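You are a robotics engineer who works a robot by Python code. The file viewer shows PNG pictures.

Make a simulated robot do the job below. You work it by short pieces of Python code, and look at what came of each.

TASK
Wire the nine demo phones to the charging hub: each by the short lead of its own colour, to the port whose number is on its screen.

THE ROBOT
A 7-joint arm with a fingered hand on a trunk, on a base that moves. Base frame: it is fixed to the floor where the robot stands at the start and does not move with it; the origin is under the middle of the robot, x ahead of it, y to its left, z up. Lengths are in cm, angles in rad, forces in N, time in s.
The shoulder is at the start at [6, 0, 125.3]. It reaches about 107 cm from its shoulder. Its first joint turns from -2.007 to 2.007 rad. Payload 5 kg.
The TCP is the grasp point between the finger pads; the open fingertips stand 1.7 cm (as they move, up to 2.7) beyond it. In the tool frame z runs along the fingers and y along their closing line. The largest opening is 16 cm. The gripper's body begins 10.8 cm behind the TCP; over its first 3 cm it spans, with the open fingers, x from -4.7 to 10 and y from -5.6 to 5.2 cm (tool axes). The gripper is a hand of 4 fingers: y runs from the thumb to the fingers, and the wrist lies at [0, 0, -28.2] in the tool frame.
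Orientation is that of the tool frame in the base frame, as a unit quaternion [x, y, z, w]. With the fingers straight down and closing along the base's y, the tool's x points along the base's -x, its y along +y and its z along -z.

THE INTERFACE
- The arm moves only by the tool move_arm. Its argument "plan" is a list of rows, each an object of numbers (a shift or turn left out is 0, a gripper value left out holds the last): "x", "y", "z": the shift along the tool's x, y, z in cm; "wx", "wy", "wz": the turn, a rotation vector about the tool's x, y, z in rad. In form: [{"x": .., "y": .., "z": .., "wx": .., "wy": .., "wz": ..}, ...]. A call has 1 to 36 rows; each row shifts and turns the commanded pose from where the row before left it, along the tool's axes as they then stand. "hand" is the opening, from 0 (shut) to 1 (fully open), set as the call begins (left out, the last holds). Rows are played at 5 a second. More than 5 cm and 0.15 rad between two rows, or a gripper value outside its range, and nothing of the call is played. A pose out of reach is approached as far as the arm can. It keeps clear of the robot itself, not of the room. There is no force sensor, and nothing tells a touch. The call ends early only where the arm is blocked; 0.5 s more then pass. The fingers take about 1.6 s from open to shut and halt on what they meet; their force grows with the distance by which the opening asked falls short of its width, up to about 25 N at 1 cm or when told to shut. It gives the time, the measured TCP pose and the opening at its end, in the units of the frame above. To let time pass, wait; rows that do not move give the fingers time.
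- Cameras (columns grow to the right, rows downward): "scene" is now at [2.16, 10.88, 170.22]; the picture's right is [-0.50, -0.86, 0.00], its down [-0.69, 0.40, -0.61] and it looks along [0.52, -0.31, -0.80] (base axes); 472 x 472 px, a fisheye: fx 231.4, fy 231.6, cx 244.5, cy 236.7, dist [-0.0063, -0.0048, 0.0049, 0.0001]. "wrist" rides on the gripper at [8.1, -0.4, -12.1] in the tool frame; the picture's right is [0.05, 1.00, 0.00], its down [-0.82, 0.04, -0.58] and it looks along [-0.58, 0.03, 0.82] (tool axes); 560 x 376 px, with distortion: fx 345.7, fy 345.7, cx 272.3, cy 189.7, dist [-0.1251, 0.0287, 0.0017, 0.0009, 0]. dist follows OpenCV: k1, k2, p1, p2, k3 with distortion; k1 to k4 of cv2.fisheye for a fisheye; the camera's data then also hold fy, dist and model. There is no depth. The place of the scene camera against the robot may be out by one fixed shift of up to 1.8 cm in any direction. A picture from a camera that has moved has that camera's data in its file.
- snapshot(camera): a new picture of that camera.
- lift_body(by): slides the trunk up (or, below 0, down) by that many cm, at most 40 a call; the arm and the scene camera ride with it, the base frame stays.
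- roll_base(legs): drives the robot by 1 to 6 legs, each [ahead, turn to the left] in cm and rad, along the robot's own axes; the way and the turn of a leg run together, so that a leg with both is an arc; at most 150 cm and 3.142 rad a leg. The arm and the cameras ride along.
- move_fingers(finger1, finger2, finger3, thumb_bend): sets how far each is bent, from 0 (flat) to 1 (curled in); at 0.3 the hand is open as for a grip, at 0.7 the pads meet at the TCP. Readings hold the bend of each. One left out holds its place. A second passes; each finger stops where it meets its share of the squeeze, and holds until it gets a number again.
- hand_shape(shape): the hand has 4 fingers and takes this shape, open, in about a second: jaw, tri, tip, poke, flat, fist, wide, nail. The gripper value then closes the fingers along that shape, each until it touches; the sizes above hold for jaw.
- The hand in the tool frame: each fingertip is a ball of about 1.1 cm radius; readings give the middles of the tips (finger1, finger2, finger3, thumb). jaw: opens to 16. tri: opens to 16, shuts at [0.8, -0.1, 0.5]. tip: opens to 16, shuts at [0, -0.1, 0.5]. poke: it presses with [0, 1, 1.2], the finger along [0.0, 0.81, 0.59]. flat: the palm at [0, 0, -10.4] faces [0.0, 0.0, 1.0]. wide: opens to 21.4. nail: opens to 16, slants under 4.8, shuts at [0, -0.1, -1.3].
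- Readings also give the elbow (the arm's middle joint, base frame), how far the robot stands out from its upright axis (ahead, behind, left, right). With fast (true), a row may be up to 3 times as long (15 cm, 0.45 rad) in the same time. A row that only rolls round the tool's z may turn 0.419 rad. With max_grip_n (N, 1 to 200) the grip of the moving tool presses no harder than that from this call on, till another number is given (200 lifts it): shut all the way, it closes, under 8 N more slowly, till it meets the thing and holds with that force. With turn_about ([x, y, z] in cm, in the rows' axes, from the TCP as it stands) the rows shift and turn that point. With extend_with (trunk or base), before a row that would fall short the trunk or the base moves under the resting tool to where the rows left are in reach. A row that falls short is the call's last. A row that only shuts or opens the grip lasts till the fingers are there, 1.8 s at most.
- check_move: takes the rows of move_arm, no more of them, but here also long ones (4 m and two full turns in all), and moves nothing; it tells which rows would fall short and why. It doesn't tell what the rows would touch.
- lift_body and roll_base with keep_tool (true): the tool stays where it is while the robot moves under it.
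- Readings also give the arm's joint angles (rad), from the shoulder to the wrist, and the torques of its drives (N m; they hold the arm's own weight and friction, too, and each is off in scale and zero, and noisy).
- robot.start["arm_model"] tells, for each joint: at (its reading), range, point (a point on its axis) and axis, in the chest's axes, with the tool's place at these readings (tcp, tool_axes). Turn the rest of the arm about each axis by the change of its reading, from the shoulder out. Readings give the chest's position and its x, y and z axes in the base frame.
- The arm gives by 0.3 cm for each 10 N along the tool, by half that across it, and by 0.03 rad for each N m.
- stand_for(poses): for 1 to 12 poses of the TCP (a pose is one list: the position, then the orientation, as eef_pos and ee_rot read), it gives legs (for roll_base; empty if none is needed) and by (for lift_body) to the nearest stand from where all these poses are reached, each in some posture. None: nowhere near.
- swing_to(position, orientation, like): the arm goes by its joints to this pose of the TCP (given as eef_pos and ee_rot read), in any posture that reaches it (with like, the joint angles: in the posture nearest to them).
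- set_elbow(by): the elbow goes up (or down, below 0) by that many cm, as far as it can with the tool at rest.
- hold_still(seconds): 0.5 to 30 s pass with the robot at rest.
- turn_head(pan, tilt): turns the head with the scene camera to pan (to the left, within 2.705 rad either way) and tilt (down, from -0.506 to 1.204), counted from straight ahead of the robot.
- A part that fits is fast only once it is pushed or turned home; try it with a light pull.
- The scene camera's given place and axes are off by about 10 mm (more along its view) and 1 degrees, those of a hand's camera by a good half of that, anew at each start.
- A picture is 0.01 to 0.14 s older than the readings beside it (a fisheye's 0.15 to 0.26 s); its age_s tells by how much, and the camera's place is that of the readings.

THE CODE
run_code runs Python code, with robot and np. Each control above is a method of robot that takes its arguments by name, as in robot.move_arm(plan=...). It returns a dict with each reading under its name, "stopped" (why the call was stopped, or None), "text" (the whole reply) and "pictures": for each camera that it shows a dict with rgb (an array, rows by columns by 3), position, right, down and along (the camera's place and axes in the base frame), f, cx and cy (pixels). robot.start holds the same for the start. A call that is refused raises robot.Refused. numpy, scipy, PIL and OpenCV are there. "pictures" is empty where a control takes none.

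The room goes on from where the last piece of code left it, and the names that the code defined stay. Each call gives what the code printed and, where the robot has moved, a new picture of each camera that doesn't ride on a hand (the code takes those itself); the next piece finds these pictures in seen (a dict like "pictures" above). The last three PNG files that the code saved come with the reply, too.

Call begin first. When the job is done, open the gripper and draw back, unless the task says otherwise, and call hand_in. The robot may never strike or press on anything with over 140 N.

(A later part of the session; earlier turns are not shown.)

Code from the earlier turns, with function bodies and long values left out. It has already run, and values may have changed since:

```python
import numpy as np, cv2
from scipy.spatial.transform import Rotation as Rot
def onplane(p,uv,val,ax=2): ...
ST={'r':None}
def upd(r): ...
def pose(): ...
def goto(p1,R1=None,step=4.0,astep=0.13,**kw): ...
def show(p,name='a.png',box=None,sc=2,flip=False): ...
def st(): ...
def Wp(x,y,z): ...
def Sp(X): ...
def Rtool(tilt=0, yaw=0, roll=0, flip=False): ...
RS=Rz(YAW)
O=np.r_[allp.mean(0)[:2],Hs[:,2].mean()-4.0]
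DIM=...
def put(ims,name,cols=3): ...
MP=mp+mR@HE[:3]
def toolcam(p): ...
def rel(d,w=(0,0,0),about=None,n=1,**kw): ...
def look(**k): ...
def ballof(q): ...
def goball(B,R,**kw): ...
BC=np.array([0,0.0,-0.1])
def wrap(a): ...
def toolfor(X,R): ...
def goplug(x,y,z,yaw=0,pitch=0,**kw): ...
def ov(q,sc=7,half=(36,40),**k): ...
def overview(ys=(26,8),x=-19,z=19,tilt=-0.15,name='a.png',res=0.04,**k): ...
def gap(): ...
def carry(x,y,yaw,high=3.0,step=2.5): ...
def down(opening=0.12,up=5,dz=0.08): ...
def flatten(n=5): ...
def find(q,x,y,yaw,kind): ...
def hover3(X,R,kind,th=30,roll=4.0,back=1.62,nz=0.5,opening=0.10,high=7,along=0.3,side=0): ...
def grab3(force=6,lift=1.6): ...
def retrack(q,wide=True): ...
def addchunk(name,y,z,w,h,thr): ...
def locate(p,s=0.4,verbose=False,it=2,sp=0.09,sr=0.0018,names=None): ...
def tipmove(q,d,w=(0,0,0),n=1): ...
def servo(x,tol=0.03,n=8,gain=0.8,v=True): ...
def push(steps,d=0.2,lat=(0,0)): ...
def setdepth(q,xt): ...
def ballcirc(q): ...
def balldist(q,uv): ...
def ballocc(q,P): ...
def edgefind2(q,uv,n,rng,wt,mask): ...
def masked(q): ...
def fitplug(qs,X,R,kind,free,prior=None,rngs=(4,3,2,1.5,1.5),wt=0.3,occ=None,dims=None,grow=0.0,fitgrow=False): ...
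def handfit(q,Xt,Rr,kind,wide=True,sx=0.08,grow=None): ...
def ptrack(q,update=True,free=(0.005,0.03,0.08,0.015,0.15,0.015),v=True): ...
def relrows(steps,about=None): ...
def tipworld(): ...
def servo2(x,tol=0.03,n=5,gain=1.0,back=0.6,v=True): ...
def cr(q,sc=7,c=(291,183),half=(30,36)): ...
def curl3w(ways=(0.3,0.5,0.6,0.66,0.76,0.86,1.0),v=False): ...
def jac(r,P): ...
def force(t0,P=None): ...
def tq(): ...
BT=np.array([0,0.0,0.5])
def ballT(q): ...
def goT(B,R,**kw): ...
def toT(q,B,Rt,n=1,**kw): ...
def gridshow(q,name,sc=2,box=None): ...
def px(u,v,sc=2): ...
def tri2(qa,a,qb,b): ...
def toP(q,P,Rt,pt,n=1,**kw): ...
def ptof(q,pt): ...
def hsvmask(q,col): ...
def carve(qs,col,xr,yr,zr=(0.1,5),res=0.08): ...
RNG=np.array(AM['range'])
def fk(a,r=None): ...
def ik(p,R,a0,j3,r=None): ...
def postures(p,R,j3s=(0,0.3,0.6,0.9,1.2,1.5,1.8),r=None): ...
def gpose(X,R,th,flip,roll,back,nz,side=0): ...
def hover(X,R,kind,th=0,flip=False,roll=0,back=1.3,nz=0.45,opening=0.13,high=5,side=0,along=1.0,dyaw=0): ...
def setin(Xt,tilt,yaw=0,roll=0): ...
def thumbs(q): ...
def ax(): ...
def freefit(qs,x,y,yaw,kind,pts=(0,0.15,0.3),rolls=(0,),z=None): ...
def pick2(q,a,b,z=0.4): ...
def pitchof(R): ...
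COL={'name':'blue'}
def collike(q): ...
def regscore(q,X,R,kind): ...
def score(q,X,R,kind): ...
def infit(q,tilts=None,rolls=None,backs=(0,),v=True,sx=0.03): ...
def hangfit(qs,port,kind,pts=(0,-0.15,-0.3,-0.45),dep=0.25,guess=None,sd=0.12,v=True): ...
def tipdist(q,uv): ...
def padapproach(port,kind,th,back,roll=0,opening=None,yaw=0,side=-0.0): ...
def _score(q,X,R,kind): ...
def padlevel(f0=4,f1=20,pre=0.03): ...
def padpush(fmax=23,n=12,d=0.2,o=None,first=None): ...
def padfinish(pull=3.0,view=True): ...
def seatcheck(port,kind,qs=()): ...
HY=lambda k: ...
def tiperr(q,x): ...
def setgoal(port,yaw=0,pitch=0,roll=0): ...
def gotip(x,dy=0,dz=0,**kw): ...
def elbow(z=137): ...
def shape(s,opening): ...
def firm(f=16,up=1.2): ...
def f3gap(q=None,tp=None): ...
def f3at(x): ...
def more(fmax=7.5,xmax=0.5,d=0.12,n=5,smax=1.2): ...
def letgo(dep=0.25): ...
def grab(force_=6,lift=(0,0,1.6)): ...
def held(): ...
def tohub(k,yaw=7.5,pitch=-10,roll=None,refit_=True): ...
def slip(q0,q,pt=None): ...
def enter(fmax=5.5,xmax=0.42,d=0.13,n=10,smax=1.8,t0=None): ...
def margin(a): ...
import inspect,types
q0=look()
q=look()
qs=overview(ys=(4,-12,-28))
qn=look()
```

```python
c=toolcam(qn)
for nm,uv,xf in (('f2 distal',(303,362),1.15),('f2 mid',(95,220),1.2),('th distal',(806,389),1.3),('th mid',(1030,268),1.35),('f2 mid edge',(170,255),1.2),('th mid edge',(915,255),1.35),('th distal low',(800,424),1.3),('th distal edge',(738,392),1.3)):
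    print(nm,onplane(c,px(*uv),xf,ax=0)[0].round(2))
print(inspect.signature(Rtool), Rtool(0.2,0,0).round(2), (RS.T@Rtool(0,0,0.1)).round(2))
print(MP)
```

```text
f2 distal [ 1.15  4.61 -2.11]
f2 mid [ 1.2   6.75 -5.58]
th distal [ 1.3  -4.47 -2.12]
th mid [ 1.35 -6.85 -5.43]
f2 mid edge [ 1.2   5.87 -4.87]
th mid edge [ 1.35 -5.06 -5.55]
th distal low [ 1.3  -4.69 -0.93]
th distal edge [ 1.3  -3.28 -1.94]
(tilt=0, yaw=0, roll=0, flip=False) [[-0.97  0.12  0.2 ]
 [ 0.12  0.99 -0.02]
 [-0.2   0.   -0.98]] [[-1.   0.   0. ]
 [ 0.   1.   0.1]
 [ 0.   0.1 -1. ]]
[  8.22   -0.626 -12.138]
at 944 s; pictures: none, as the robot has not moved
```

```python
src='''
def seg(a,b,ra,rb,n): 
    t=np.linspace(0,1,n)[:,None]; return np.c_[np.array(a)*(1-t)+np.array(b)*t,ra*(1-t)+rb*t]
def handmodel(kind='nail',w=None):
    """spheres (tool frame) by part"""
    if kind=='nail':
        o=0 if w is None else (w-2.1)/2
        f2=[(0,2.2+o,-1.2),(0,4.61+o*.9,-2.11),(0,6.75+o*.5,-5.58),(0,4.3,-10.6)]; th=[(0,-2.2-o,-1.36),(0,-4.47-o*.9,-2.12),(0,-6.85-o*.5,-5.43),(0,-4,-11)]
    else:
        o=0 if w is None else (w-2.6)/2
        f2=[(0,2.4+o,0.6),(0,4.2+o*.9,-1.3),(0,5.9+o*.5,-5.0),(0,4.3,-10.6)]; th=[(0,-2.5-o,0.4),(0,-3.7-o*.9,-1.6),(0,-5.6-o*.5,-5.2),(0,-4,-11)]
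    M={'f2tip':seg(f2[0],f2[1],1.05,1.25,4),'f2':np.vstack([seg(f2[1],f2[2],1.25,1.35,5),seg(f2[2],f2[3],1.35,1.4,6)]),
       'thtip':seg(th[0],th[1],1.2,1.3,4),'th':np.vstack([seg(th[1],th[2],1.3,1.75,5),seg(th[2],th[3],1.75,1.8,6)])}
    for nm,x in(('f1',3),('f3',-3)): M[nm]=seg((x,12.4,-1.45),(x,4.3,-10.6),1.05,1.45,12)
    M['palm']=np.array([(x,y,z,1.2) for x in(-3.6,0,3,6,8.8) for y in(-4.4,0,4) for z in(-12,-15)])
    return M
BOX={'hub':((0,-24.8,0),(14,24.8,7)),'upper':((0.6,-42.7,8.3),(18,42.7,9.5)),'phones':((0,-41.1,10.1),(16,41.1,11.5)),'shelf':((-22.4,-42.7,-2),(18,42.7,0))}
PLUGS={}
def clear(t,R,kind='nail',w=None,extra=None,top=5,skip=(('f2tip','shelf'),('thtip','shelf'))):
    out=[]; B=dict(BOX); B.update(PLUGS); B.update(extra or {})
    for nm,S in handmodel(kind,w).items():
        P=(t+S[:,:3]@R.T-O)@RS
        for bn,(lo,hi) in B.items():
            if (nm,bn) in skip: continue
            d=np.linalg.norm(np.maximum(np.maximum(np.array(lo)-P,P-np.array(hi)),0),axis=1)-S[:,3]; out.append((round(float(d.min()),2),nm,bn))
    return sorted(out)[:top]
def plugbox(y,z,kind,hung=True):
    return ((-3.0,y-0.85,z-0.5),(0,y+0.85,z+0.45)) if kind=='B' and hung else ((-2.4,y-0.8,z-0.4),(0,y+0.8,z+0.4)) if kind=='B' else ((-2.5,y-0.55,z-0.5),(0,y+0.55,z+0.35))
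def clearN(B,Rt,**k): return clear(B-Rt@BC,Rt,**k)
def margin(a): 
    a=np.array(a); return float(np.minimum(a-RNG[:,0],RNG[:,1]-a).min())
'''
open('lib15.py','w').write(src); exec(src)
PLUGS.update(H2=plugbox(HY(2),4,'B',False),H3=plugbox(HY(3),4,'B'),H5=plugbox(HY(5),4,'B'),Pblue=plugbox(37.6,10.775,'S'))
COL['name']='white'
Xw,Rw=find(qs[1],-19.7,-13.2,105,'B')
ST['G']=dict(dyaw=0); B,Rt=gpose(Xw,Rw,13,False,0.4,1.5,0.55); print(clearN(B,Rt))
a0=np.array(ST['r']['joint angles'])
for j3 in (0,0.3,0.6,0.9,1.2):
    a=a0.copy(); a[6]-=1.8; a,e=ik(B-Rt@BC,Rt,a,j3); print(j3,a.round(2),round(margin(a),2),fk(a)[2][3].round(0))
Rt2=Rtool(np.radians(5),np.radians(7),0)
for j3 in (0,0.3,0.6,0.9,1.2):
    a,e=ik(Wp(-2,-10.4,4)-Rt2@BC,Rt2,a0,j3); print(j3,a.round(2),round(margin(a),2),fk(a)[2][3].round(0))
```

```text
found pos [-19.627 -13.072   0.389] yaw 107.8 pitch(down+) 0.5 roll -0.0 5.95
[(1.19, 'th', 'shelf'), (1.48, 'f2', 'shelf'), (5.19, 'f1', 'shelf'), (7.41, 'f3', 'shelf'), (8.93, 'palm', 'shelf')]
0 [ 0.44  0.42  0.    1.78 -0.18  1.3  -4.33] -1.33 [ 33. -19. 133.]
0.3 [ 0.68  0.43  0.3   1.78 -0.31  1.29 -4.21] -1.21 [ 31. -22. 133.]
0.6 [ 0.91  0.48  0.6   1.78 -0.46  1.29 -4.09] -1.08 [ 29. -26. 132.]
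0.9 [ 1.12  0.59  0.9   1.78 -0.66  1.32 -3.94] -0.94 [ 27. -30. 130.]
1.2 [ 1.29  0.77  1.2   1.78 -0.96  1.43 -3.77] -0.77 [ 25. -36. 126.]
0 [ 0.21  0.6   0.    1.38 -0.32  1.27 -2.25] 0.75 [ 40. -17. 129.]
0.3 [ 0.41  0.61  0.3   1.38 -0.52  1.28 -2.13] 0.88 [ 39. -20. 129.]
0.6 [ 0.6   0.67  0.6   1.38 -0.75  1.32 -2.01] 0.98 [ 38. -24. 128.]
0.9 [ 0.76  0.77  0.9   1.38 -1.01  1.41 -1.9 ] 1.08 [ 37. -29. 125.]
1.2 [ 0.88  0.93  1.2   1.38 -1.34  1.56 -1.82] 1.07 [ 37. -33. 121.]
at 944 s; pictures: none, as the robot has not moved
```

```python
def rdz(dz):
    r=dict(ST['r']); r['chest position']=list(np.array(r['chest position'])+[0,0,dz]); return r
for dz in (13,26,38):
  r=rdz(dz); print('dz',dz)
  for j3 in (0.6,0.9,1.2,1.5):
    a=a0.copy(); a[6]-=1.8; a,e=ik(B-Rt@BC,Rt,a,j3,r); a2,e2=ik(Wp(-2,-10.4,4)-Rt2@BC,Rt2,a0,j3,r); print(j3,a.round(2),round(margin(a),2),fk(a,r)[2][3].round(0),a2.round(2),round(margin(a2),2))
```

```text
dz 13
0.6 [ 0.91  0.72  0.6   1.84 -0.55  0.99 -3.89] -0.89 [ 33. -31. 139.] [ 0.61  0.83  0.6   1.49 -0.81  1.05 -1.82] 1.08
0.9 [ 1.12  0.86  0.9   1.84 -0.88  1.09 -3.69] -0.69 [ 30. -37. 136.] [ 0.78  0.96  0.9   1.49 -1.15  1.19 -1.69] 1.08
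1.2 [ 1.28  1.1   1.2   1.84 -1.29  1.32 -3.53] -0.53 [ 26. -43. 129.] [ 0.9   1.15  1.2   1.49 -1.53  1.41 -1.63] 1.05
1.5 [ 1.36  1.45  1.5   1.84 -1.78  1.73 -3.52] -0.52 [ 24. -47. 116.] [ 0.96  1.4   1.5   1.49 -1.96  1.73 -1.68] 0.9
dz 26
0.6 [ 0.91  1.01  0.6   1.79 -0.77  0.8  -3.67] -0.67 [ 36. -37. 143.] [ 0.61  1.06  0.6   1.47 -0.98  0.87 -1.64] 1.1
0.9 [ 1.12  1.19  0.9   1.79 -1.23  1.01 -3.47] -0.47 [ 32. -43. 137.] [ 0.77  1.21  0.9   1.47 -1.38  1.07 -1.53] 1.1
1.2 [ 1.29  1.47  1.2   1.79 -1.7   1.37 -3.43] -0.43 [ 27. -46. 128.] [ 0.9   1.42  1.2   1.47 -1.79  1.35 -1.53] 1.06
1.5 [ 1.37  1.85  1.5   1.79 -2.23  1.87 -3.6 ] -0.6 [ 24. -46. 114.] [ 0.96  1.68  1.5   1.47 -2.23  1.69 -1.66] 0.64
dz 38
0.6 [ 0.91  1.31  0.6   1.65  2.5  -0.73 -6.28] -3.28 [ 38. -40. 144.] [ 0.59  1.32  0.6   1.35 -1.15  0.79 -1.52] 1.21
0.9 [ 1.13  1.5   0.9   1.65 -1.53  1.03 -3.4 ] -0.4 [ 32. -45. 137.] [ 0.76  1.47  0.9   1.35 -1.59  1.02 -1.46] 1.2
1.2 [ 1.3   1.8   1.2   1.65 -2.02  1.44 -3.48] -0.48 [ 26. -45. 127.] [ 0.88  1.67  1.2   1.35 -2.    1.3  -1.52] 0.86
1.5 [ 1.38  2.15  1.5   1.65 -2.54  1.9  -3.75] -0.75 [ 23. -41. 116.] [ 0.93  1.92  1.5   1.35 -2.41  1.61 -1.69] 0.45
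at 944 s; pictures: none, as the robot has not moved
```

```python
def pathinfo(a1,a2,n=9):
    out=[]
    for s in np.linspace(0,1,n):
        t,Q,P=fk(np.array(a1)*(1-s)+np.array(a2)*s); pts=np.vstack([t+S[:,:3]@Q.T for S in handmodel().values()]); ps=(pts-O)@RS
        out.append(np.r_[Sp(t),ps[:,0].max(),ps[:,2].min()].round(0))
    return np.array(out)
for j2,j4 in ((0.0,2.2),(-0.1,2.1),(0.1,2.3),(0.0,2.0),(0.2,2.2)):
    a1=[1.2,j2,1.2,j4,-1.0,0.45,-1.9]; t,Q,P=fk(a1); print(j2,j4,Sp(t).round(0),(RS.T@Q[:,2]).round(2),'wrist',Sp(P[5]).round(0),'elbow',P[3].round(0))
```

```text
0.0 2.2 [-11.  -6.  12.] [ 0.61 -0.28 -0.74] wrist [-28.   2.  33.] elbow [ 20.  -9. 138.]
-0.1 2.1 [-7. -6. 20.] [ 0.71 -0.34 -0.62] wrist [-27.   4.  38.] elbow [ 19.  -6. 138.]
0.1 2.3 [-15.  -5.   5.] [ 0.5  -0.21 -0.84] wrist [-29.   0.  28.] elbow [ 21. -13. 138.]
0.0 2.0 [-4. -6. 23.] [ 0.75 -0.28 -0.6 ] wrist [-25.   2.  40.] elbow [ 20.  -9. 138.]
0.2 2.2 [-11.  -5.   7.] [ 0.55 -0.14 -0.82] wrist [-27.  -1.  30.] elbow [ 22. -17. 137.]
at 944 s; pictures: none, as the robot has not moved
```

```python
for j2,j4,j6 in ((-0.2,2.2,0.3),(-0.25,2.1,0.3),(-0.25,2.0,0.4),(-0.25,2.15,0.2)):
    a1=np.array([1.2,j2,1.2,j4,-1.0,j6,-1.9]); a2=a1+[0,0,0,0,np.pi,-2*j6,np.pi]; print(j2,j4,j6); print(pathinfo(a1,a2,7).T)
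```

```text
-0.2 2.2 0.3
[[-8. -8. -7. -5. -5. -6. -8.]
 [-3.  1.  3.  3.  1. -2. -4.]
 [19. 18. 19. 21. 22. 22. 20.]
 [-8. -8. -1.  0. -3. -6. -7.]
 [ 9. 12. 18. 18. 21. 16. 10.]]
-0.25 2.1 0.3
[[-5. -5. -4. -3. -2. -3. -5.]
 [-2.  2.  5.  5.  3.  0. -2.]
 [26. 24. 26. 28. 29. 29. 27.]
 [-5. -5.  0.  1. -2. -3. -5.]
 [15. 18. 23. 24. 28. 23. 16.]]
-0.25 2.0 0.4
[[-4. -3. -2. -1. -0. -1. -4.]
 [-2.  3.  6.  6.  4.  0. -3.]
 [31. 29. 31. 34. 36. 36. 32.]
 [-4. -3.  2.  2. -1. -2. -3.]
 [20. 23. 27. 29. 34. 30. 21.]]
-0.25 2.15 0.2
[[-6. -6. -5. -4. -4. -4. -6.]
 [-0.  2.  4.  4.  3.  1. -0.]
 [23. 23. 23. 25. 26. 26. 24.]
 [-5. -6. -1.  1. -3. -4. -5.]
 [13. 16. 21. 21. 24. 19. 13.]]
at 944 s; pictures: none, as the robot has not moved
```

```python
src='''
def flipwrist():
    a=np.array(ST['r']['joint angles']); s=np.sign(a[5])
    t,Q,P=fk([1.2,-0.2,1.2,1.95,-1.0,0.4,-1.9],rdz(ST['chest0']-ST['r']['chest position'][2])); p,R=pose()
    if Sp(p)[2]<15: goto(Wp(min(Sp(p)[0],-10),Sp(p)[1],18))
    goto(t,Q); a=np.array(ST['r']['joint angles']); print('before',a)
    b=a.copy(); b[4]=wrap(b[4]+np.pi); b[5]=-b[5]; b[6]=wrap(b[6]+np.pi); info=pathinfo(a,b,7); print(info.T)
    if info[:,4].min()<15 or info[:,3].max()>9 or margin(b)<0.02: print('not safe'); return
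    upd(robot.swing_to(position=ST['r']['eef_pos'],orientation=ST['r']['ee_rot'],like=[float(v) for v in b])); print('after',ST['r']['joint angles'])
'''
open('lib15.py','a').write(src); exec(src); ST['chest0']=ST['r']['chest position'][2]
flipwrist(); st()
```

```text
before [ 1.538  0.297  1.883  1.951 -1.765  0.942 -1.723]
[[-3. -3. -4. -2.  0.  2.  0.]
 [-2.  7. 16. 19. 16.  8. -2.]
 [33. 28. 30. 37. 43. 46. 42.]
 [-3. -4. -3.  1.  3.  1. -1.]
 [22. 22. 28. 32. 38. 41. 31.]]
after [1.538, 0.29, 1.88, 1.951, 1.871, -0.935, 1.923]
{'clock': 954.2, 'eef_pos': [78.47, -19.96, 117.58], 'gripper_width': 2.09, 'bend': [0.01, 0.7, 0.02, 0.55], 'joint angles': [1.538, 0.29, 1.88, 1.951, 1.871, -0.935, 1.923], 'elbow': [19.21, -19.2, 136.76]}
at 954 s; pictures: scene
```

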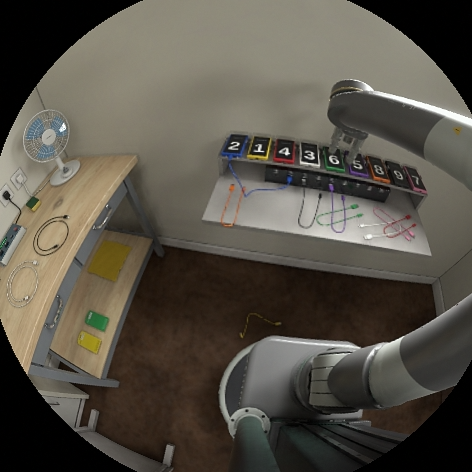

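```python
goball(Wp(-16,-12,16),Rtool(0,0,0)); q=look(); print(q['nlm'],Sp(ballof(q)[0]),Sp(pose()[0]+pose()[1]@BC)); st()
goball(Wp(-18,-14,12),Rtool(np.radians(13),np.radians(55),0)); q=look(); print(q['nlm'],Sp(ballof(q)[0]),Sp(pose()[0]+pose()[1]@BC))
X,R=hover(Xw,Rw,'B',th=13,roll=0.4,back=1.5,nz=0.55,opening=0.125,high=4); st()
```

```text
goto err [0.79 0.17 0.49] 0.06
10 [-15.281 -11.666  16.547] [-15.237 -11.729  16.49 ]
{'clock': 957.4, 'eef_pos': [64.79, -27.95, 101.42], 'gripper_width': 2.09, 'bend': [0.01, 0.7, 0.02, 0.55], 'joint angles': [1.22, 1.019, 1.819, 1.616, 2.862, -2.18, 2.829], 'elbow': [28.06, -39.62, 120.28]}
9 [-18.22  -13.833  11.972] [-18.185 -13.77   11.988]
far  pos [-19.874 -13.07    0.353] yaw 107.0 pitch(down+) 2.4 roll 0.5 5.8
near pos [-19.89  -13.045   0.368] yaw 106.5 pitch(down+) 1.8 roll -0.4 5.82
hover lm 0 N [-19.481 -14.462   1.507] tq [-22.27, 11.56, -1.49, 0.51, 0.33, -0.17] f2 [2.14, -1.2] th [-2.26, -1.36] idle [12.54, -1.55] [12.3, -1.4] w 2.09
{'clock': 962.4, 'eef_pos': [60.31, -30.2, 86.44], 'gripper_width': 2.09, 'bend': [0.01, 0.7, 0.02, 0.55], 'joint angles': [1.321, 1.513, 1.881, 1.772, 2.768, -2.3, 1.101], 'elbow': [25.29, -46.69, 101.83]}
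at 962 s; pictures: scene, a.png, b.png
```

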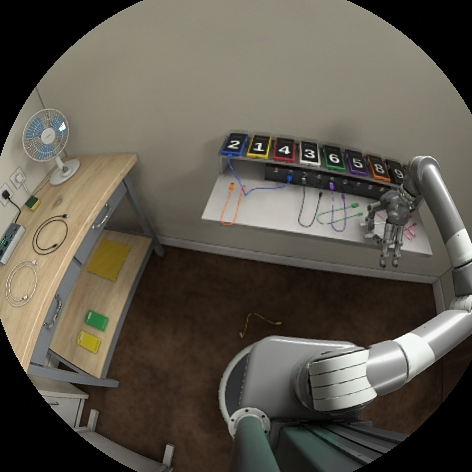

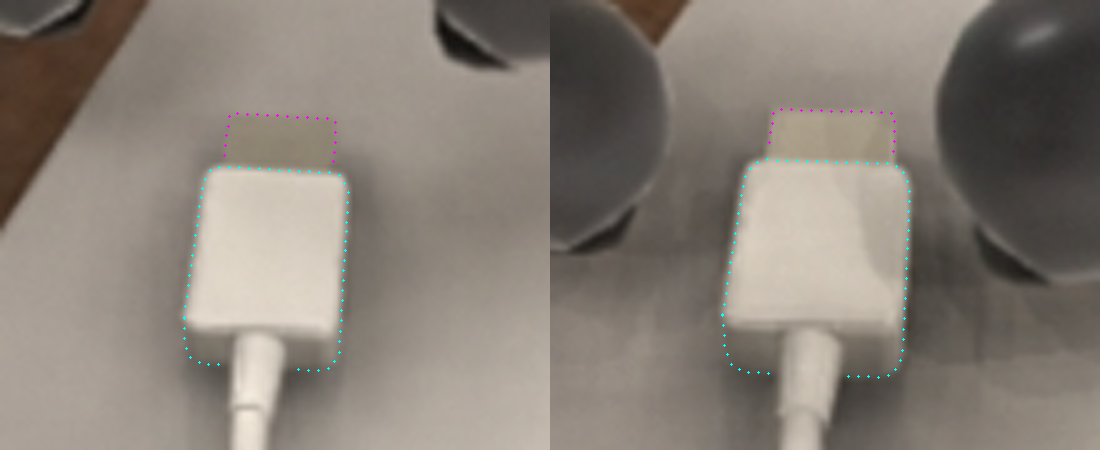

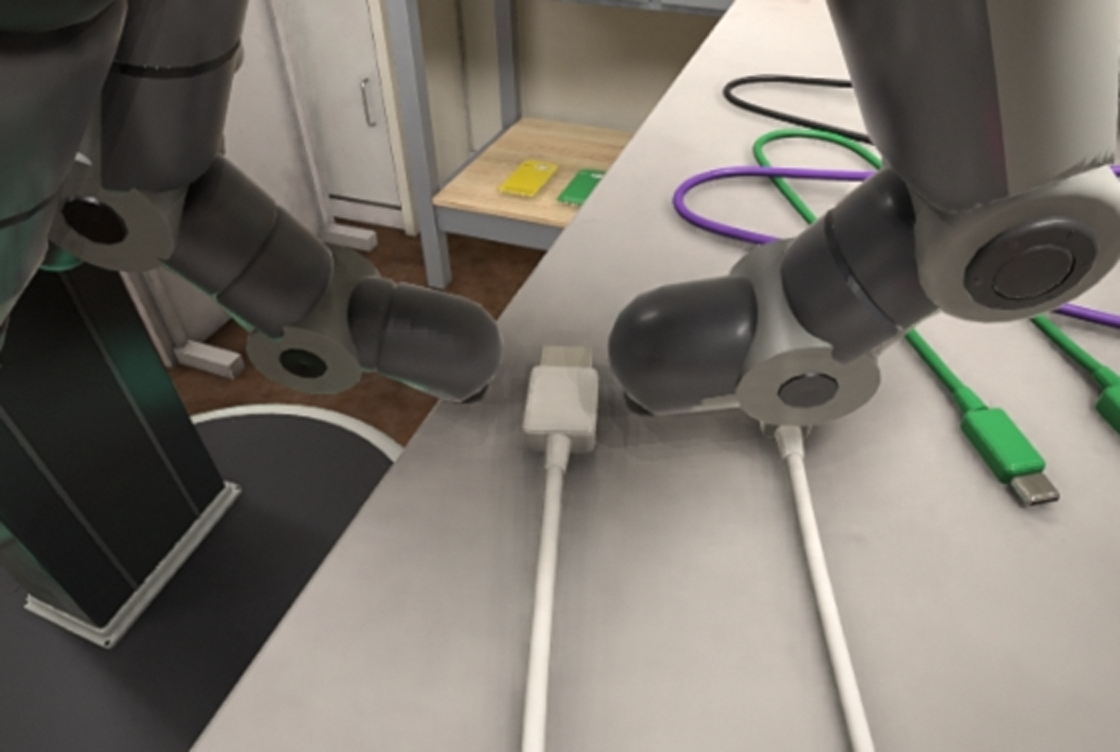

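```python
rel((0,0,3),n=2); elbow(126); st()
X,R=hover(X,R,'B',th=13,roll=0.4,back=1.5,nz=0.55,opening=0.125,high=4); st()
```

```text
{'clock': 964.9, 'eef_pos': [60.43, -30.15, 89.15], 'gripper_width': 2.09, 'bend': [0.01, 0.7, 0.02, 0.55], 'joint angles': [1.386, 1.096, 1.611, 1.738, 2.861, -1.848, 0.648], 'elbow': [22.84, -42.78, 116.23]}
far  pos [-19.818 -13.128   0.347] yaw 106.4 pitch(down+) 2.8 roll 0.0 6.02
near pos [-19.902 -12.888   0.342] yaw 107.1 pitch(down+) 5.1 roll -0.0 4.5
hover lm 0 N [-19.495 -14.398   1.702] tq [-20.44, 11.17, -5.43, 0.6, 0.1, -0.1] f2 [2.14, -1.2] th [-2.26, -1.36] idle [12.54, -1.55] [12.3, -1.4] w 2.09
{'clock': 966.5, 'eef_pos': [60.26, -30.42, 86.48], 'gripper_width': 2.09, 'bend': [0.01, 0.7, 0.02, 0.55], 'joint angles': [1.389, 1.136, 1.587, 1.77, 2.796, -1.801, 0.651], 'elbow': [22.85, -43.76, 115.27]}
at 966 s; pictures: scene, a.png, b.png
```

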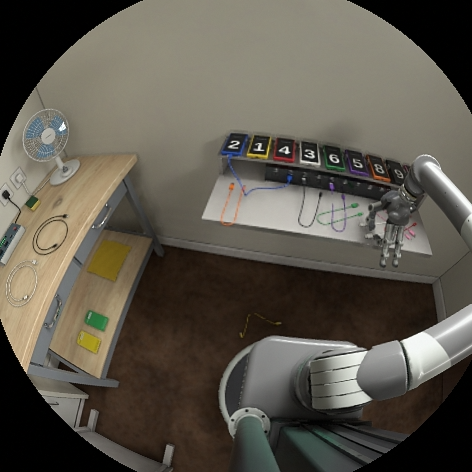

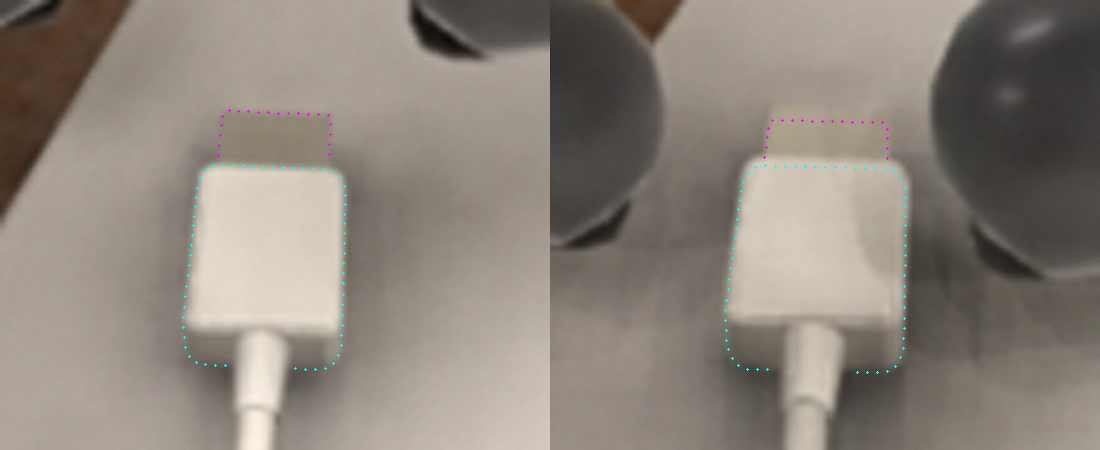

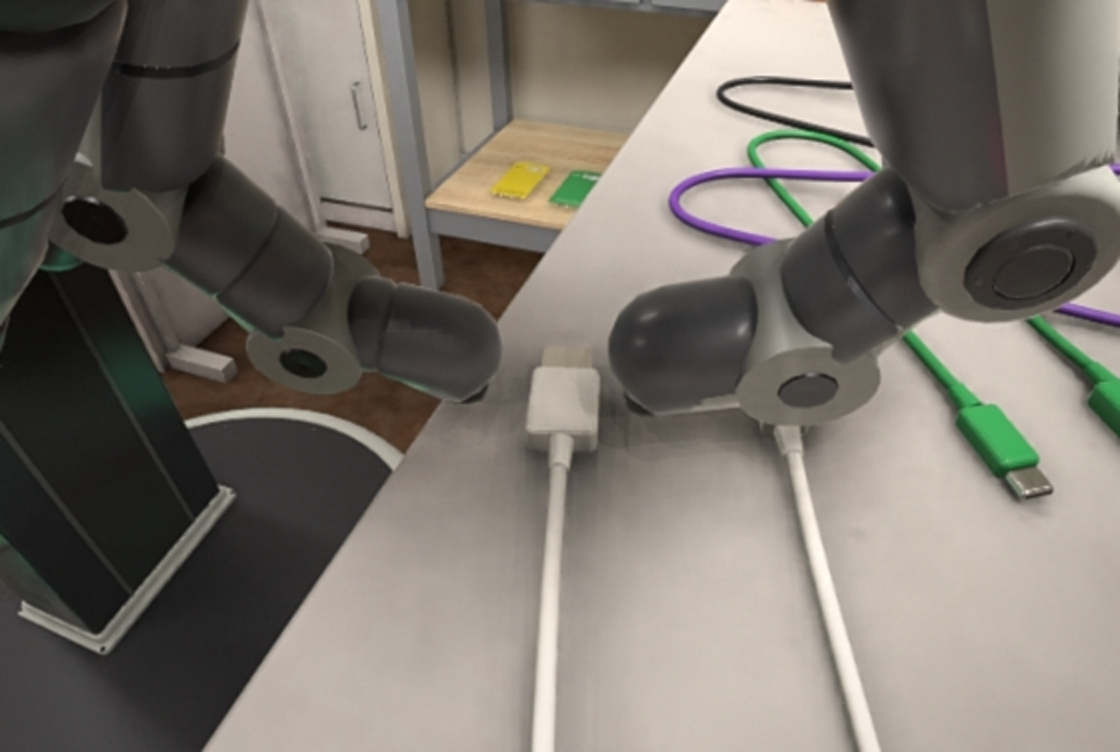

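```python
a0=np.array(ST['r']['joint angles']); t,Q,_=fk(a0); print(t-pose()[0],Rot.from_matrix(Q.T@pose()[1]).as_rotvec())
print(np.array(AM['axis']).round(2)); print(np.array(AM['point']).round(1))
path=[gpose(X,R,13,False,0.4,1.5,0.55),(Wp(-12,-12,4),Rtool(np.radians(13),np.radians(50),0)),(Wp(-2,-10.4,3.7),Rtool(np.radians(3),np.radians(7),0))]
for dz in (0,13,26):
  r=rdz(dz); print('dz',dz)
  for j3 in (0.9,1.2,1.5,1.8):
    a=a0.copy(); s=''
    for B_,R_ in path:
        a,e=ik(B_-R_@BC,R_,a,j3,r); s+=' %s m%.2f e%.0f'%(a[4:].round(2),margin(a),fk(a,r)[2][3][2])
    print(j3,s)
```

```text
[ 0.053  0.202 -0.05 ] [0.    0.    0.001]
[[ 0.   -0.   -1.  ]
 [ 1.   -0.1   0.  ]
 [-0.03 -0.26  0.97]
 [ 0.76  0.63  0.19]
 [ 0.62 -0.61 -0.49]
 [ 0.78  0.38 -0.5 ]
 [-0.   -0.   -1.  ]]
[[  6.    0.  -10. ]
 [  6.    0.    0. ]
 [  5.7  -3.   11.2]
 [  7.6 -12.8  36.7]
 [ 16.2 -22.4  33.9]
 [ 32.9 -38.7  20.8]
 [ 32.9 -38.7  13.8]]
dz 0
0.9  [ 3.24 -1.33 -0.05] m-0.38 e130 [ 3.22 -1.12  0.9 ] m-0.35 e131 [ 2.95 -1.48  2.07] m-0.09 e124
1.2  [ 3.03 -1.43  0.19] m-0.17 e126 [ 2.97 -1.21  1.13] m-0.10 e128 [ 2.75 -1.64  2.26] m0.11 e120
1.5  [ 2.81 -1.68  0.53] m0.05 e118 [ 2.69 -1.43  1.46] m0.17 e121 [ 2.58 -1.88  2.49] m0.28 e114
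1.8  [ 2.72 -2.13  0.97] m0.14 e105 [ 2.51 -1.86  1.83] m0.35 e108 [ 2.47 -2.23  2.74] m0.26 e106
dz 13
0.9  [ 2.87 -1.09  0.04] m-0.01 e136 [ 2.83 -0.87  1.01] m0.03 e138 [ 2.68 -1.26  2.11] m0.18 e131
1.2  [ 2.61 -1.31  0.35] m0.25 e129 [ 2.52 -1.07  1.32] m0.34 e132 [ 2.46 -1.47  2.31] m0.40 e126
1.5  [ 2.44 -1.72  0.69] m0.43 e117 [ 2.29 -1.45  1.64] m0.58 e121 [ 2.28 -1.78  2.52] m0.48 e118
1.8  [ 2.44 -2.29  1.07] m0.42 e103 [ 2.2  -1.97  1.92] m0.66 e107 [ 2.18 -2.16  2.72] m0.28 e109
dz 26
0.9  [ 2.47 -1.01  0.22] m0.40 e137 [ 2.35 -0.76  1.25] m0.52 e141 [ 2.39 -1.13  2.18] m0.47 e136
1.2  [ 2.23 -1.36  0.5 ] m0.63 e128 [ 2.08 -1.11  1.52] m0.73 e132 [ 2.16 -1.4   2.36] m0.64 e129
1.5  [ 2.11 -1.86  0.75] m0.57 e114 [ 1.94 -1.59  1.71] m0.65 e118 [ 1.99 -1.73  2.51] m0.50 e120
1.8  [ 2.15 -2.43  1.01] m0.44 e102 [ 1.89 -2.09  1.86] m0.59 e105 [ 1.87 -2.08  2.61] m0.39 e112
at 966 s; pictures: none, as the robot has not moved
```

```python
rel((0,0,5),n=2); upd(robot.lift_body(by=26,keep_tool=True)); st(); elbow(132); st()
X,R=hover(Xw,Rw,'B',th=13,roll=0.4,back=1.5,nz=0.55,opening=0.125,high=4); st()
```

```text
{'clock': 971.8, 'eef_pos': [60.37, -30.35, 91.3], 'gripper_width': 2.09, 'bend': [0.01, 0.7, 0.02, 0.55], 'joint angles': [1.379, 1.772, 1.583, 1.834, 2.246, -1.955, 0.834], 'elbow': [23.37, -46.15, 117.04]}
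{'clock': 973.4, 'eef_pos': [60.39, -30.37, 91.35], 'gripper_width': 2.09, 'bend': [0.01, 0.7, 0.02, 0.55], 'joint angles': [1.321, 1.365, 1.271, 1.836, 2.351, -1.428, 0.524], 'elbow': [25.49, -45.9, 131.48]}
far  pos [-19.928 -12.973   0.365] yaw 106.3 pitch(down+) 2.3 roll -0.1 5.53
near pos [-19.981 -12.851   0.379] yaw 106.8 pitch(down+) 2.5 roll -0.4 5.83
hover lm 0 N [-19.457 -14.316   1.448] tq [-22.84, 11.71, -0.57, 0.46, 0.2, -0.09] f2 [2.14, -1.2] th [-2.26, -1.36] idle [12.54, -1.55] [12.3, -1.4] w 2.09
{'clock': 975.1, 'eef_pos': [60.43, -30.21, 86.24], 'gripper_width': 2.09, 'bend': [0.01, 0.7, 0.02, 0.55], 'joint angles': [1.297, 1.456, 1.206, 1.803, 2.239, -1.374, 0.506], 'elbow': [26.32, -46.61, 128.26]}
at 975 s; pictures: scene, a.png, b.png
```

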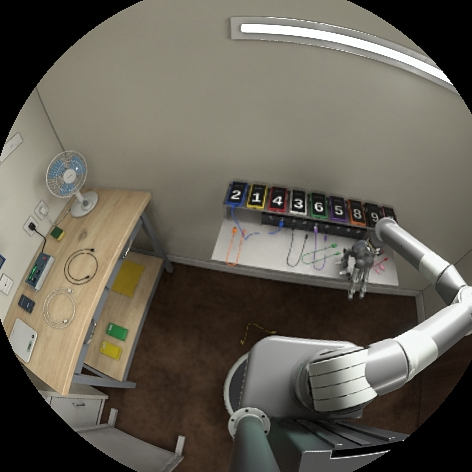

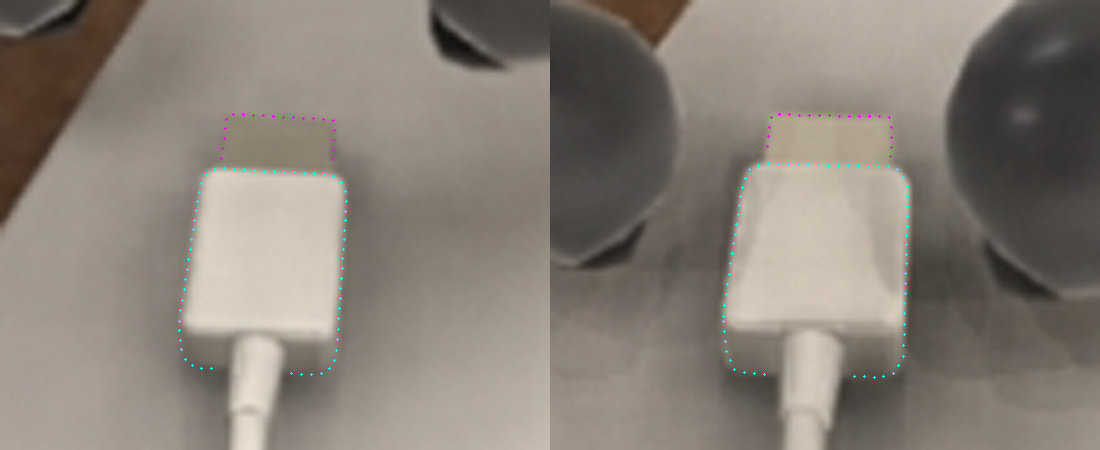

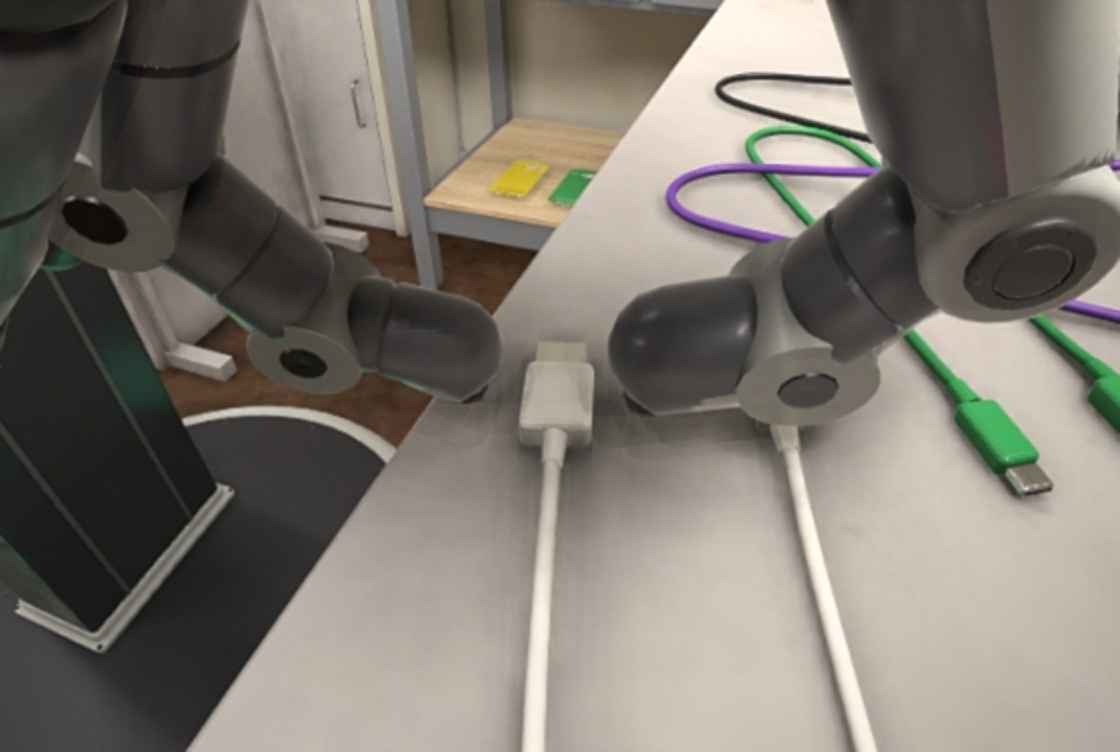

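```python
grab(6,lift=(0.3,0,1.6))
if held():
    rel((3,0,1.2),n=2); q=firm(14,up=0); put([ov(q),ov(q,draw=False)],'a.png'); show(q,'b.png',flip=True)
```

```text
down lm 0 N [-19.471 -14.486   0.406] err [-0.08  0.2   0.14] F [ 0.2  0.4 -0.7]
width 0.78 0.78 held True
  guess in tool [-1.662 -0.12   0.313] tilt 15.5 yaw 0.0 roll -2.0
  infit in tool [-1.568 -0.043  0.59 ] tilt 12.1 yaw -0.8 roll 0.7 4.47 reg 0.59
  gap 0.78 pos [-16.608 -12.993   3.04 ] yaw 105.6 pitch(down+) -1.1 roll 0.8
at 982 s; pictures: scene, c.png, a.png, b.png
```

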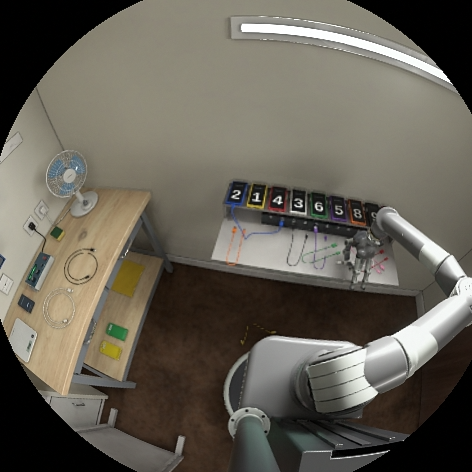

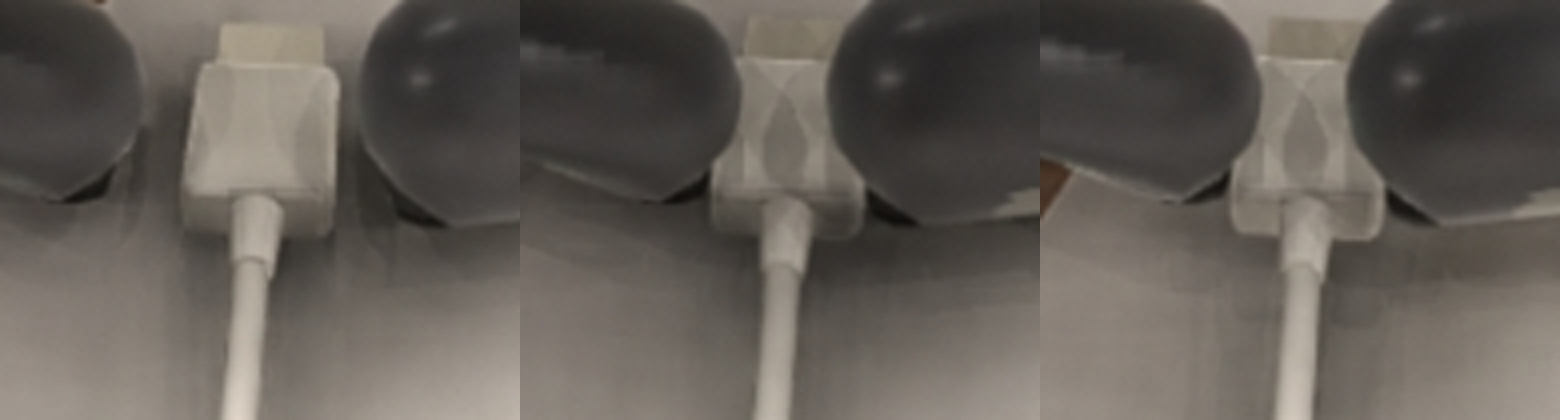

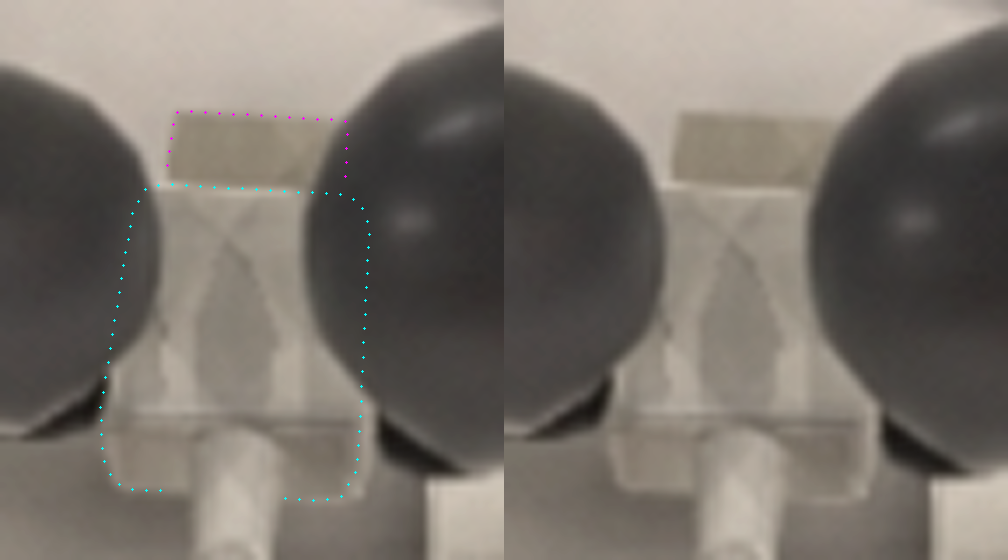

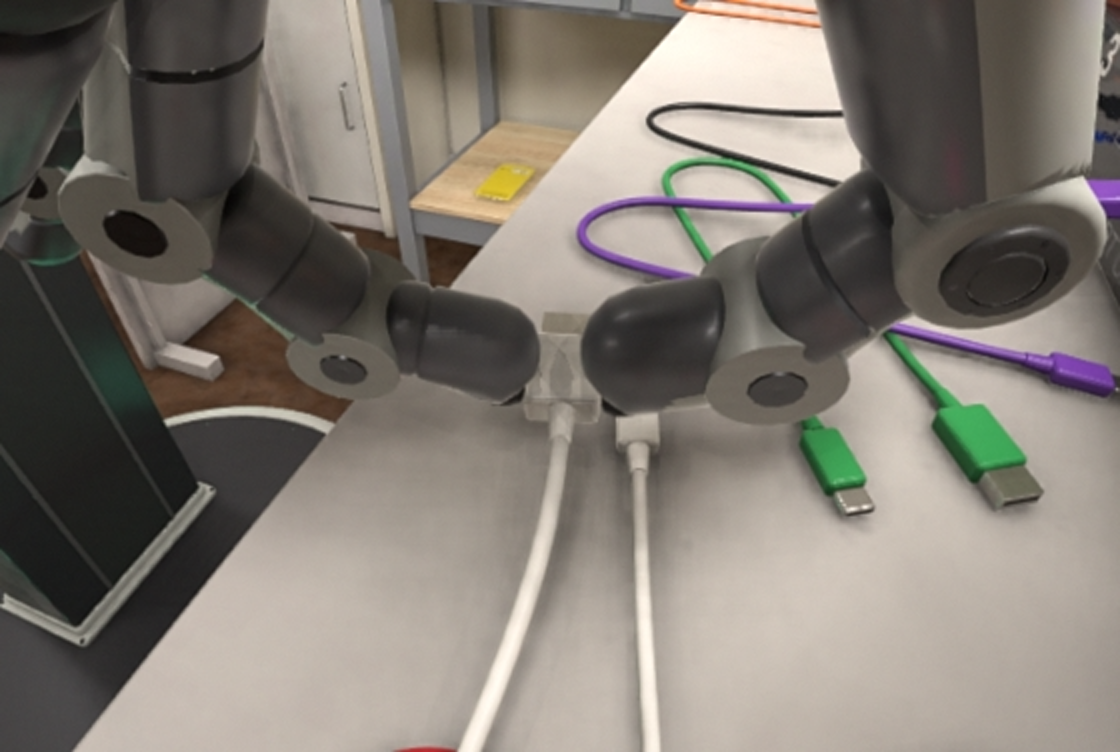

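```python
src='''
def clearat(x=0.3,**k):
    G=ST['G']; R=G['Rg']; return clear(*toolfor(Wp(x,*G['port'])-R[:,0]*DIM[G['kind']]['l'],R),w=gap(),**k)
'''
open('lib15.py','a').write(src); exec(src)
for yw,pt,rl in ((7.5,-10,1.5),(7.5,-10,3),(7.5,-7,3)):
    setgoal((HY(7),4.0),yw,pt,rl); print(yw,pt,rl,clearat(0.3),f3at(0.3))
goplug(-14,-13,5.5,yaw=70,step=3); goplug(-10,-12,6,yaw=30,step=3); q=look(); print(q['nlm'],gap()); show(q,'b.png',flip=True); st()
```

```text
7.5 -10 1.5 [(0.81, 'f3', 'hub'), (1.15, 'f3', 'H5'), (1.17, 'th', 'hub'), (1.17, 'thtip', 'hub'), (1.54, 'f3', 'phones')] 0.85
7.5 -10 3 [(0.86, 'f3', 'hub'), (1.14, 'th', 'hub'), (1.14, 'thtip', 'hub'), (1.41, 'f3', 'H5'), (1.51, 'f3', 'phones')] 0.89
7.5 -7 3 [(0.71, 'f3', 'hub'), (1.05, 'th', 'hub'), (1.05, 'thtip', 'hub'), (1.21, 'f3', 'phones'), (1.44, 'f3', 'H5')] 0.74
11 0.78
{'clock': 985.1, 'eef_pos': [68.56, -29.37, 91.31], 'gripper_width': 13.1, 'bend': [0.02, 0.73, 0.01, 0.59], 'joint angles': [1.124, 1.101, 1.031, 1.885, 2.136, -0.873, 1.812], 'elbow': [31.21, -40.94, 140.22]}
at 985 s; pictures: scene, b.png
```

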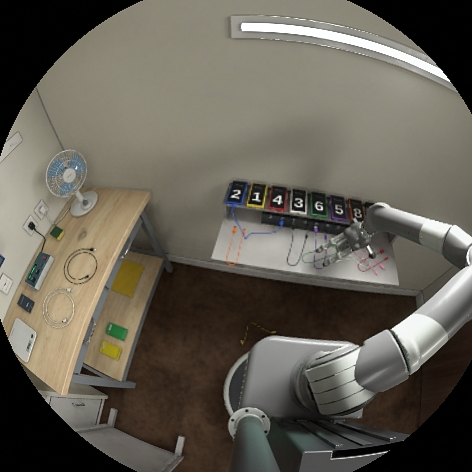

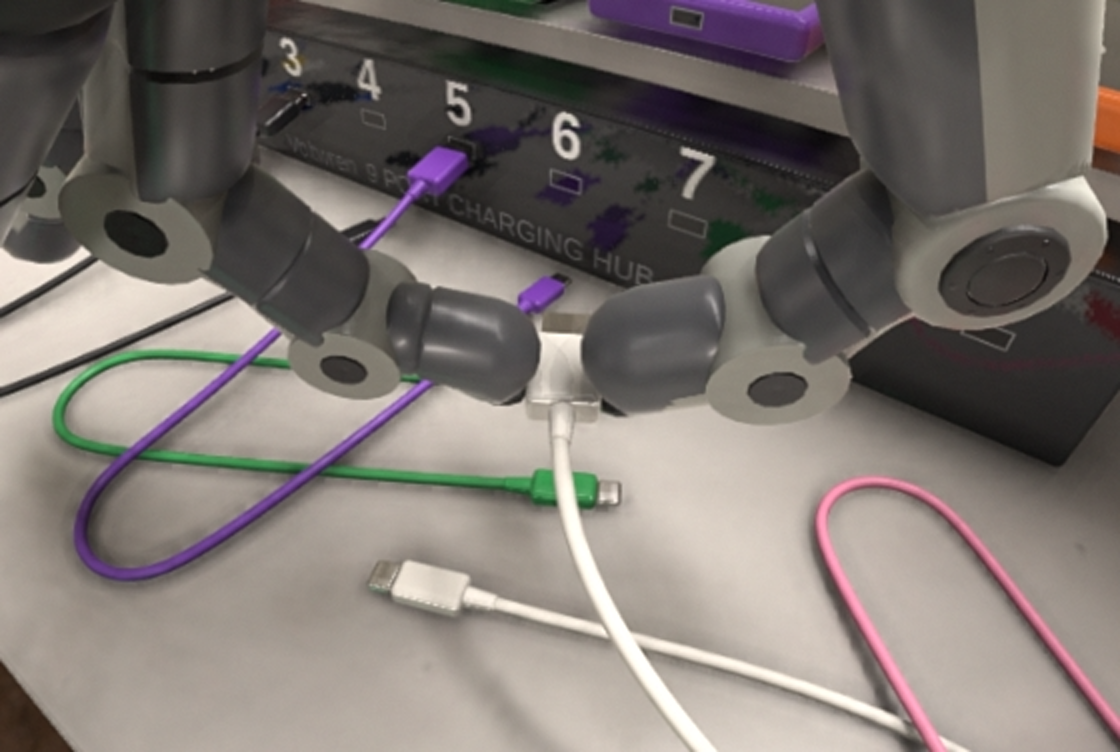

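```python
goplug(-6,-10.8,5.5,yaw=10,pitch=-5,step=3)
q=tohub(7,yaw=6,pitch=-8); st()
```

```text
f3 at 0.3: 0.48
  infit in tool [-1.561 -0.052  0.586] tilt 11.6 yaw 1.0 roll 2.5 6.69 reg 0.75
goto err [-0.1  -0.24 -0.31] 0.005
  servo 0 lm 8 tip [ -1.068 -10.565   3.734] rot [-0.  -0.1 -0.1]
  servo 1 lm 9 tip [ -0.325 -10.347   4.061] rot [ 0.1 -0.2 -0.2]
  servo 2 lm 9 tip [ -0.368 -10.357   3.995] rot [ 0.1 -0.2 -0.2]
{'clock': 991.1, 'eef_pos': [77.18, -28.21, 88.95], 'gripper_width': 13.1, 'bend': [0.02, 0.73, 0.01, 0.59], 'joint angles': [0.881, 1.091, 0.853, 1.763, 1.92, -0.658, 2.414], 'elbow': [38.16, -36.75, 140.16]}
at 991 s; pictures: scene, c.png, b.png
```

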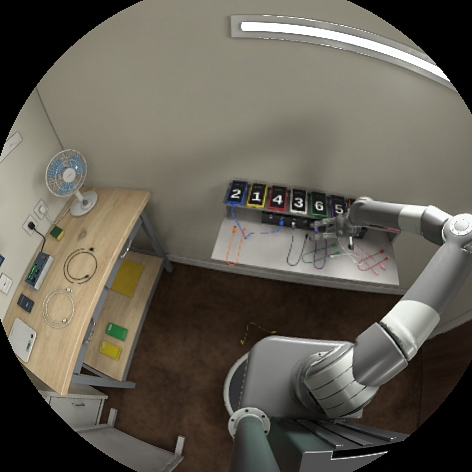

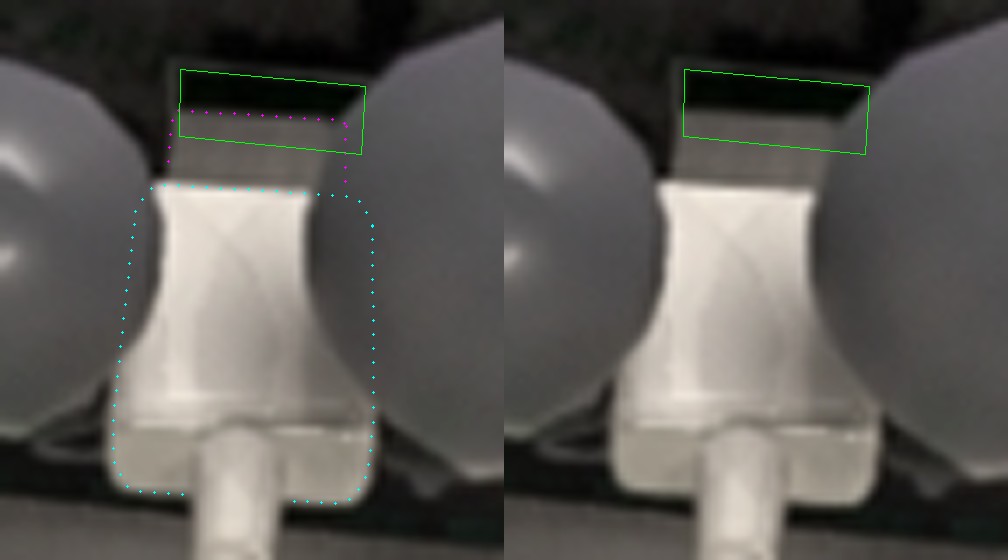

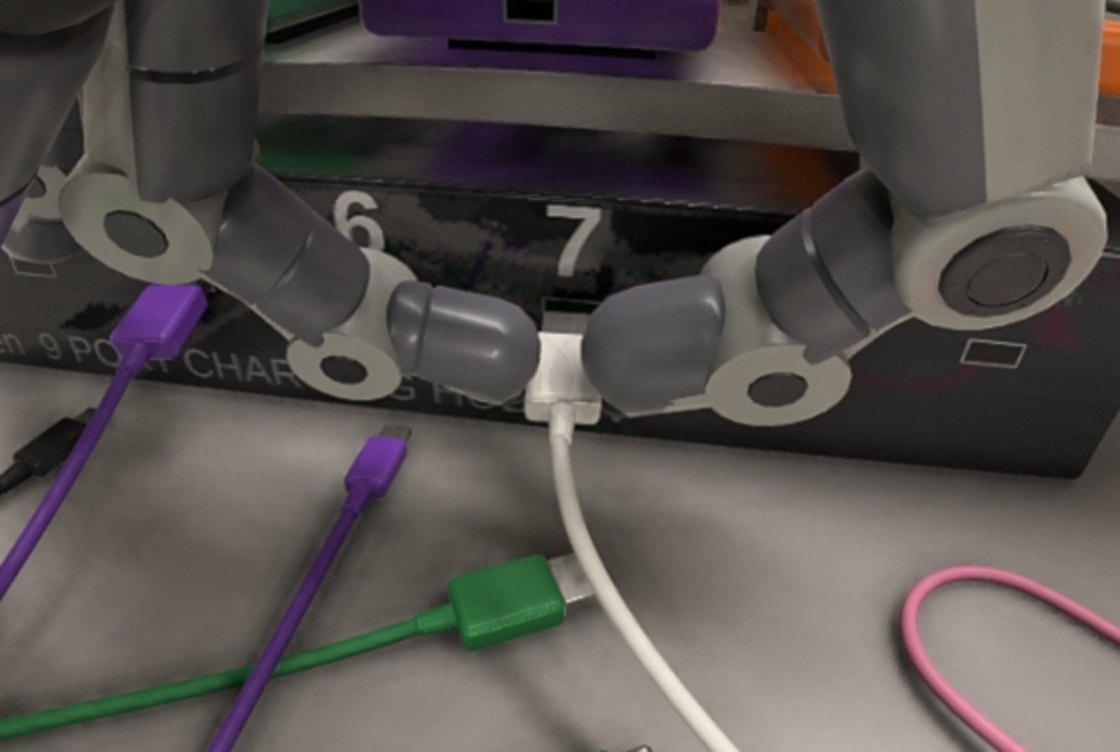

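```python
print(clearat(0.3)); q=enter(fmax=6.5,xmax=0.45); show(q,'b.png',flip=True)
```

```text
[(-0.07, 'f3', 'hub'), (0.82, 'f3', 'phones'), (0.98, 'f3', 'upper'), (0.99, 'f3', 'H5'), (1.34, 'th', 'hub')]
 enter lm 8 tip [ -0.277 -10.321   3.975] F [ 0.2 -0.1  0.1] slip [0. 0. 1.] f3 0.6
 enter lm 9 tip [ -0.154 -10.408   4.055] F [-0.2 -0.3  0.6] slip [0. 0. 1.] f3 0.48
 enter lm 7 tip [ -0.066 -10.394   4.02 ] F [ 0.1 -0.2  0.3] slip [0. 0. 1.] f3 0.38
 enter lm 7 tip [  0.101 -10.385   3.995] F [-0.2  0.   0.2] slip [-0.  0.  1.] f3 0.23
 enter lm 8 tip [  0.22  -10.464   4.094] F [ 0.3 -0.5  1.3] slip [ 0. -0.  1.] f3 0.1
 enter lm 8 tip [  0.225 -10.464   4.089] F [ 3.3 -0.4 -0.4] slip [0. 0. 1.] f3 0.09
 enter lm 7 tip [  0.229 -10.462   4.08 ] F [ 6.2 -0.2 -0.7] slip [0.1 0.  1. ] f3 0.08
 enter lm 7 tip [  0.495 -10.413   4.085] F [ 4.4 -0.1  0.7] slip [-0.  -5.1  0.9] f3 -0.15
at 995 s; pictures: scene, a.png, b.png
```

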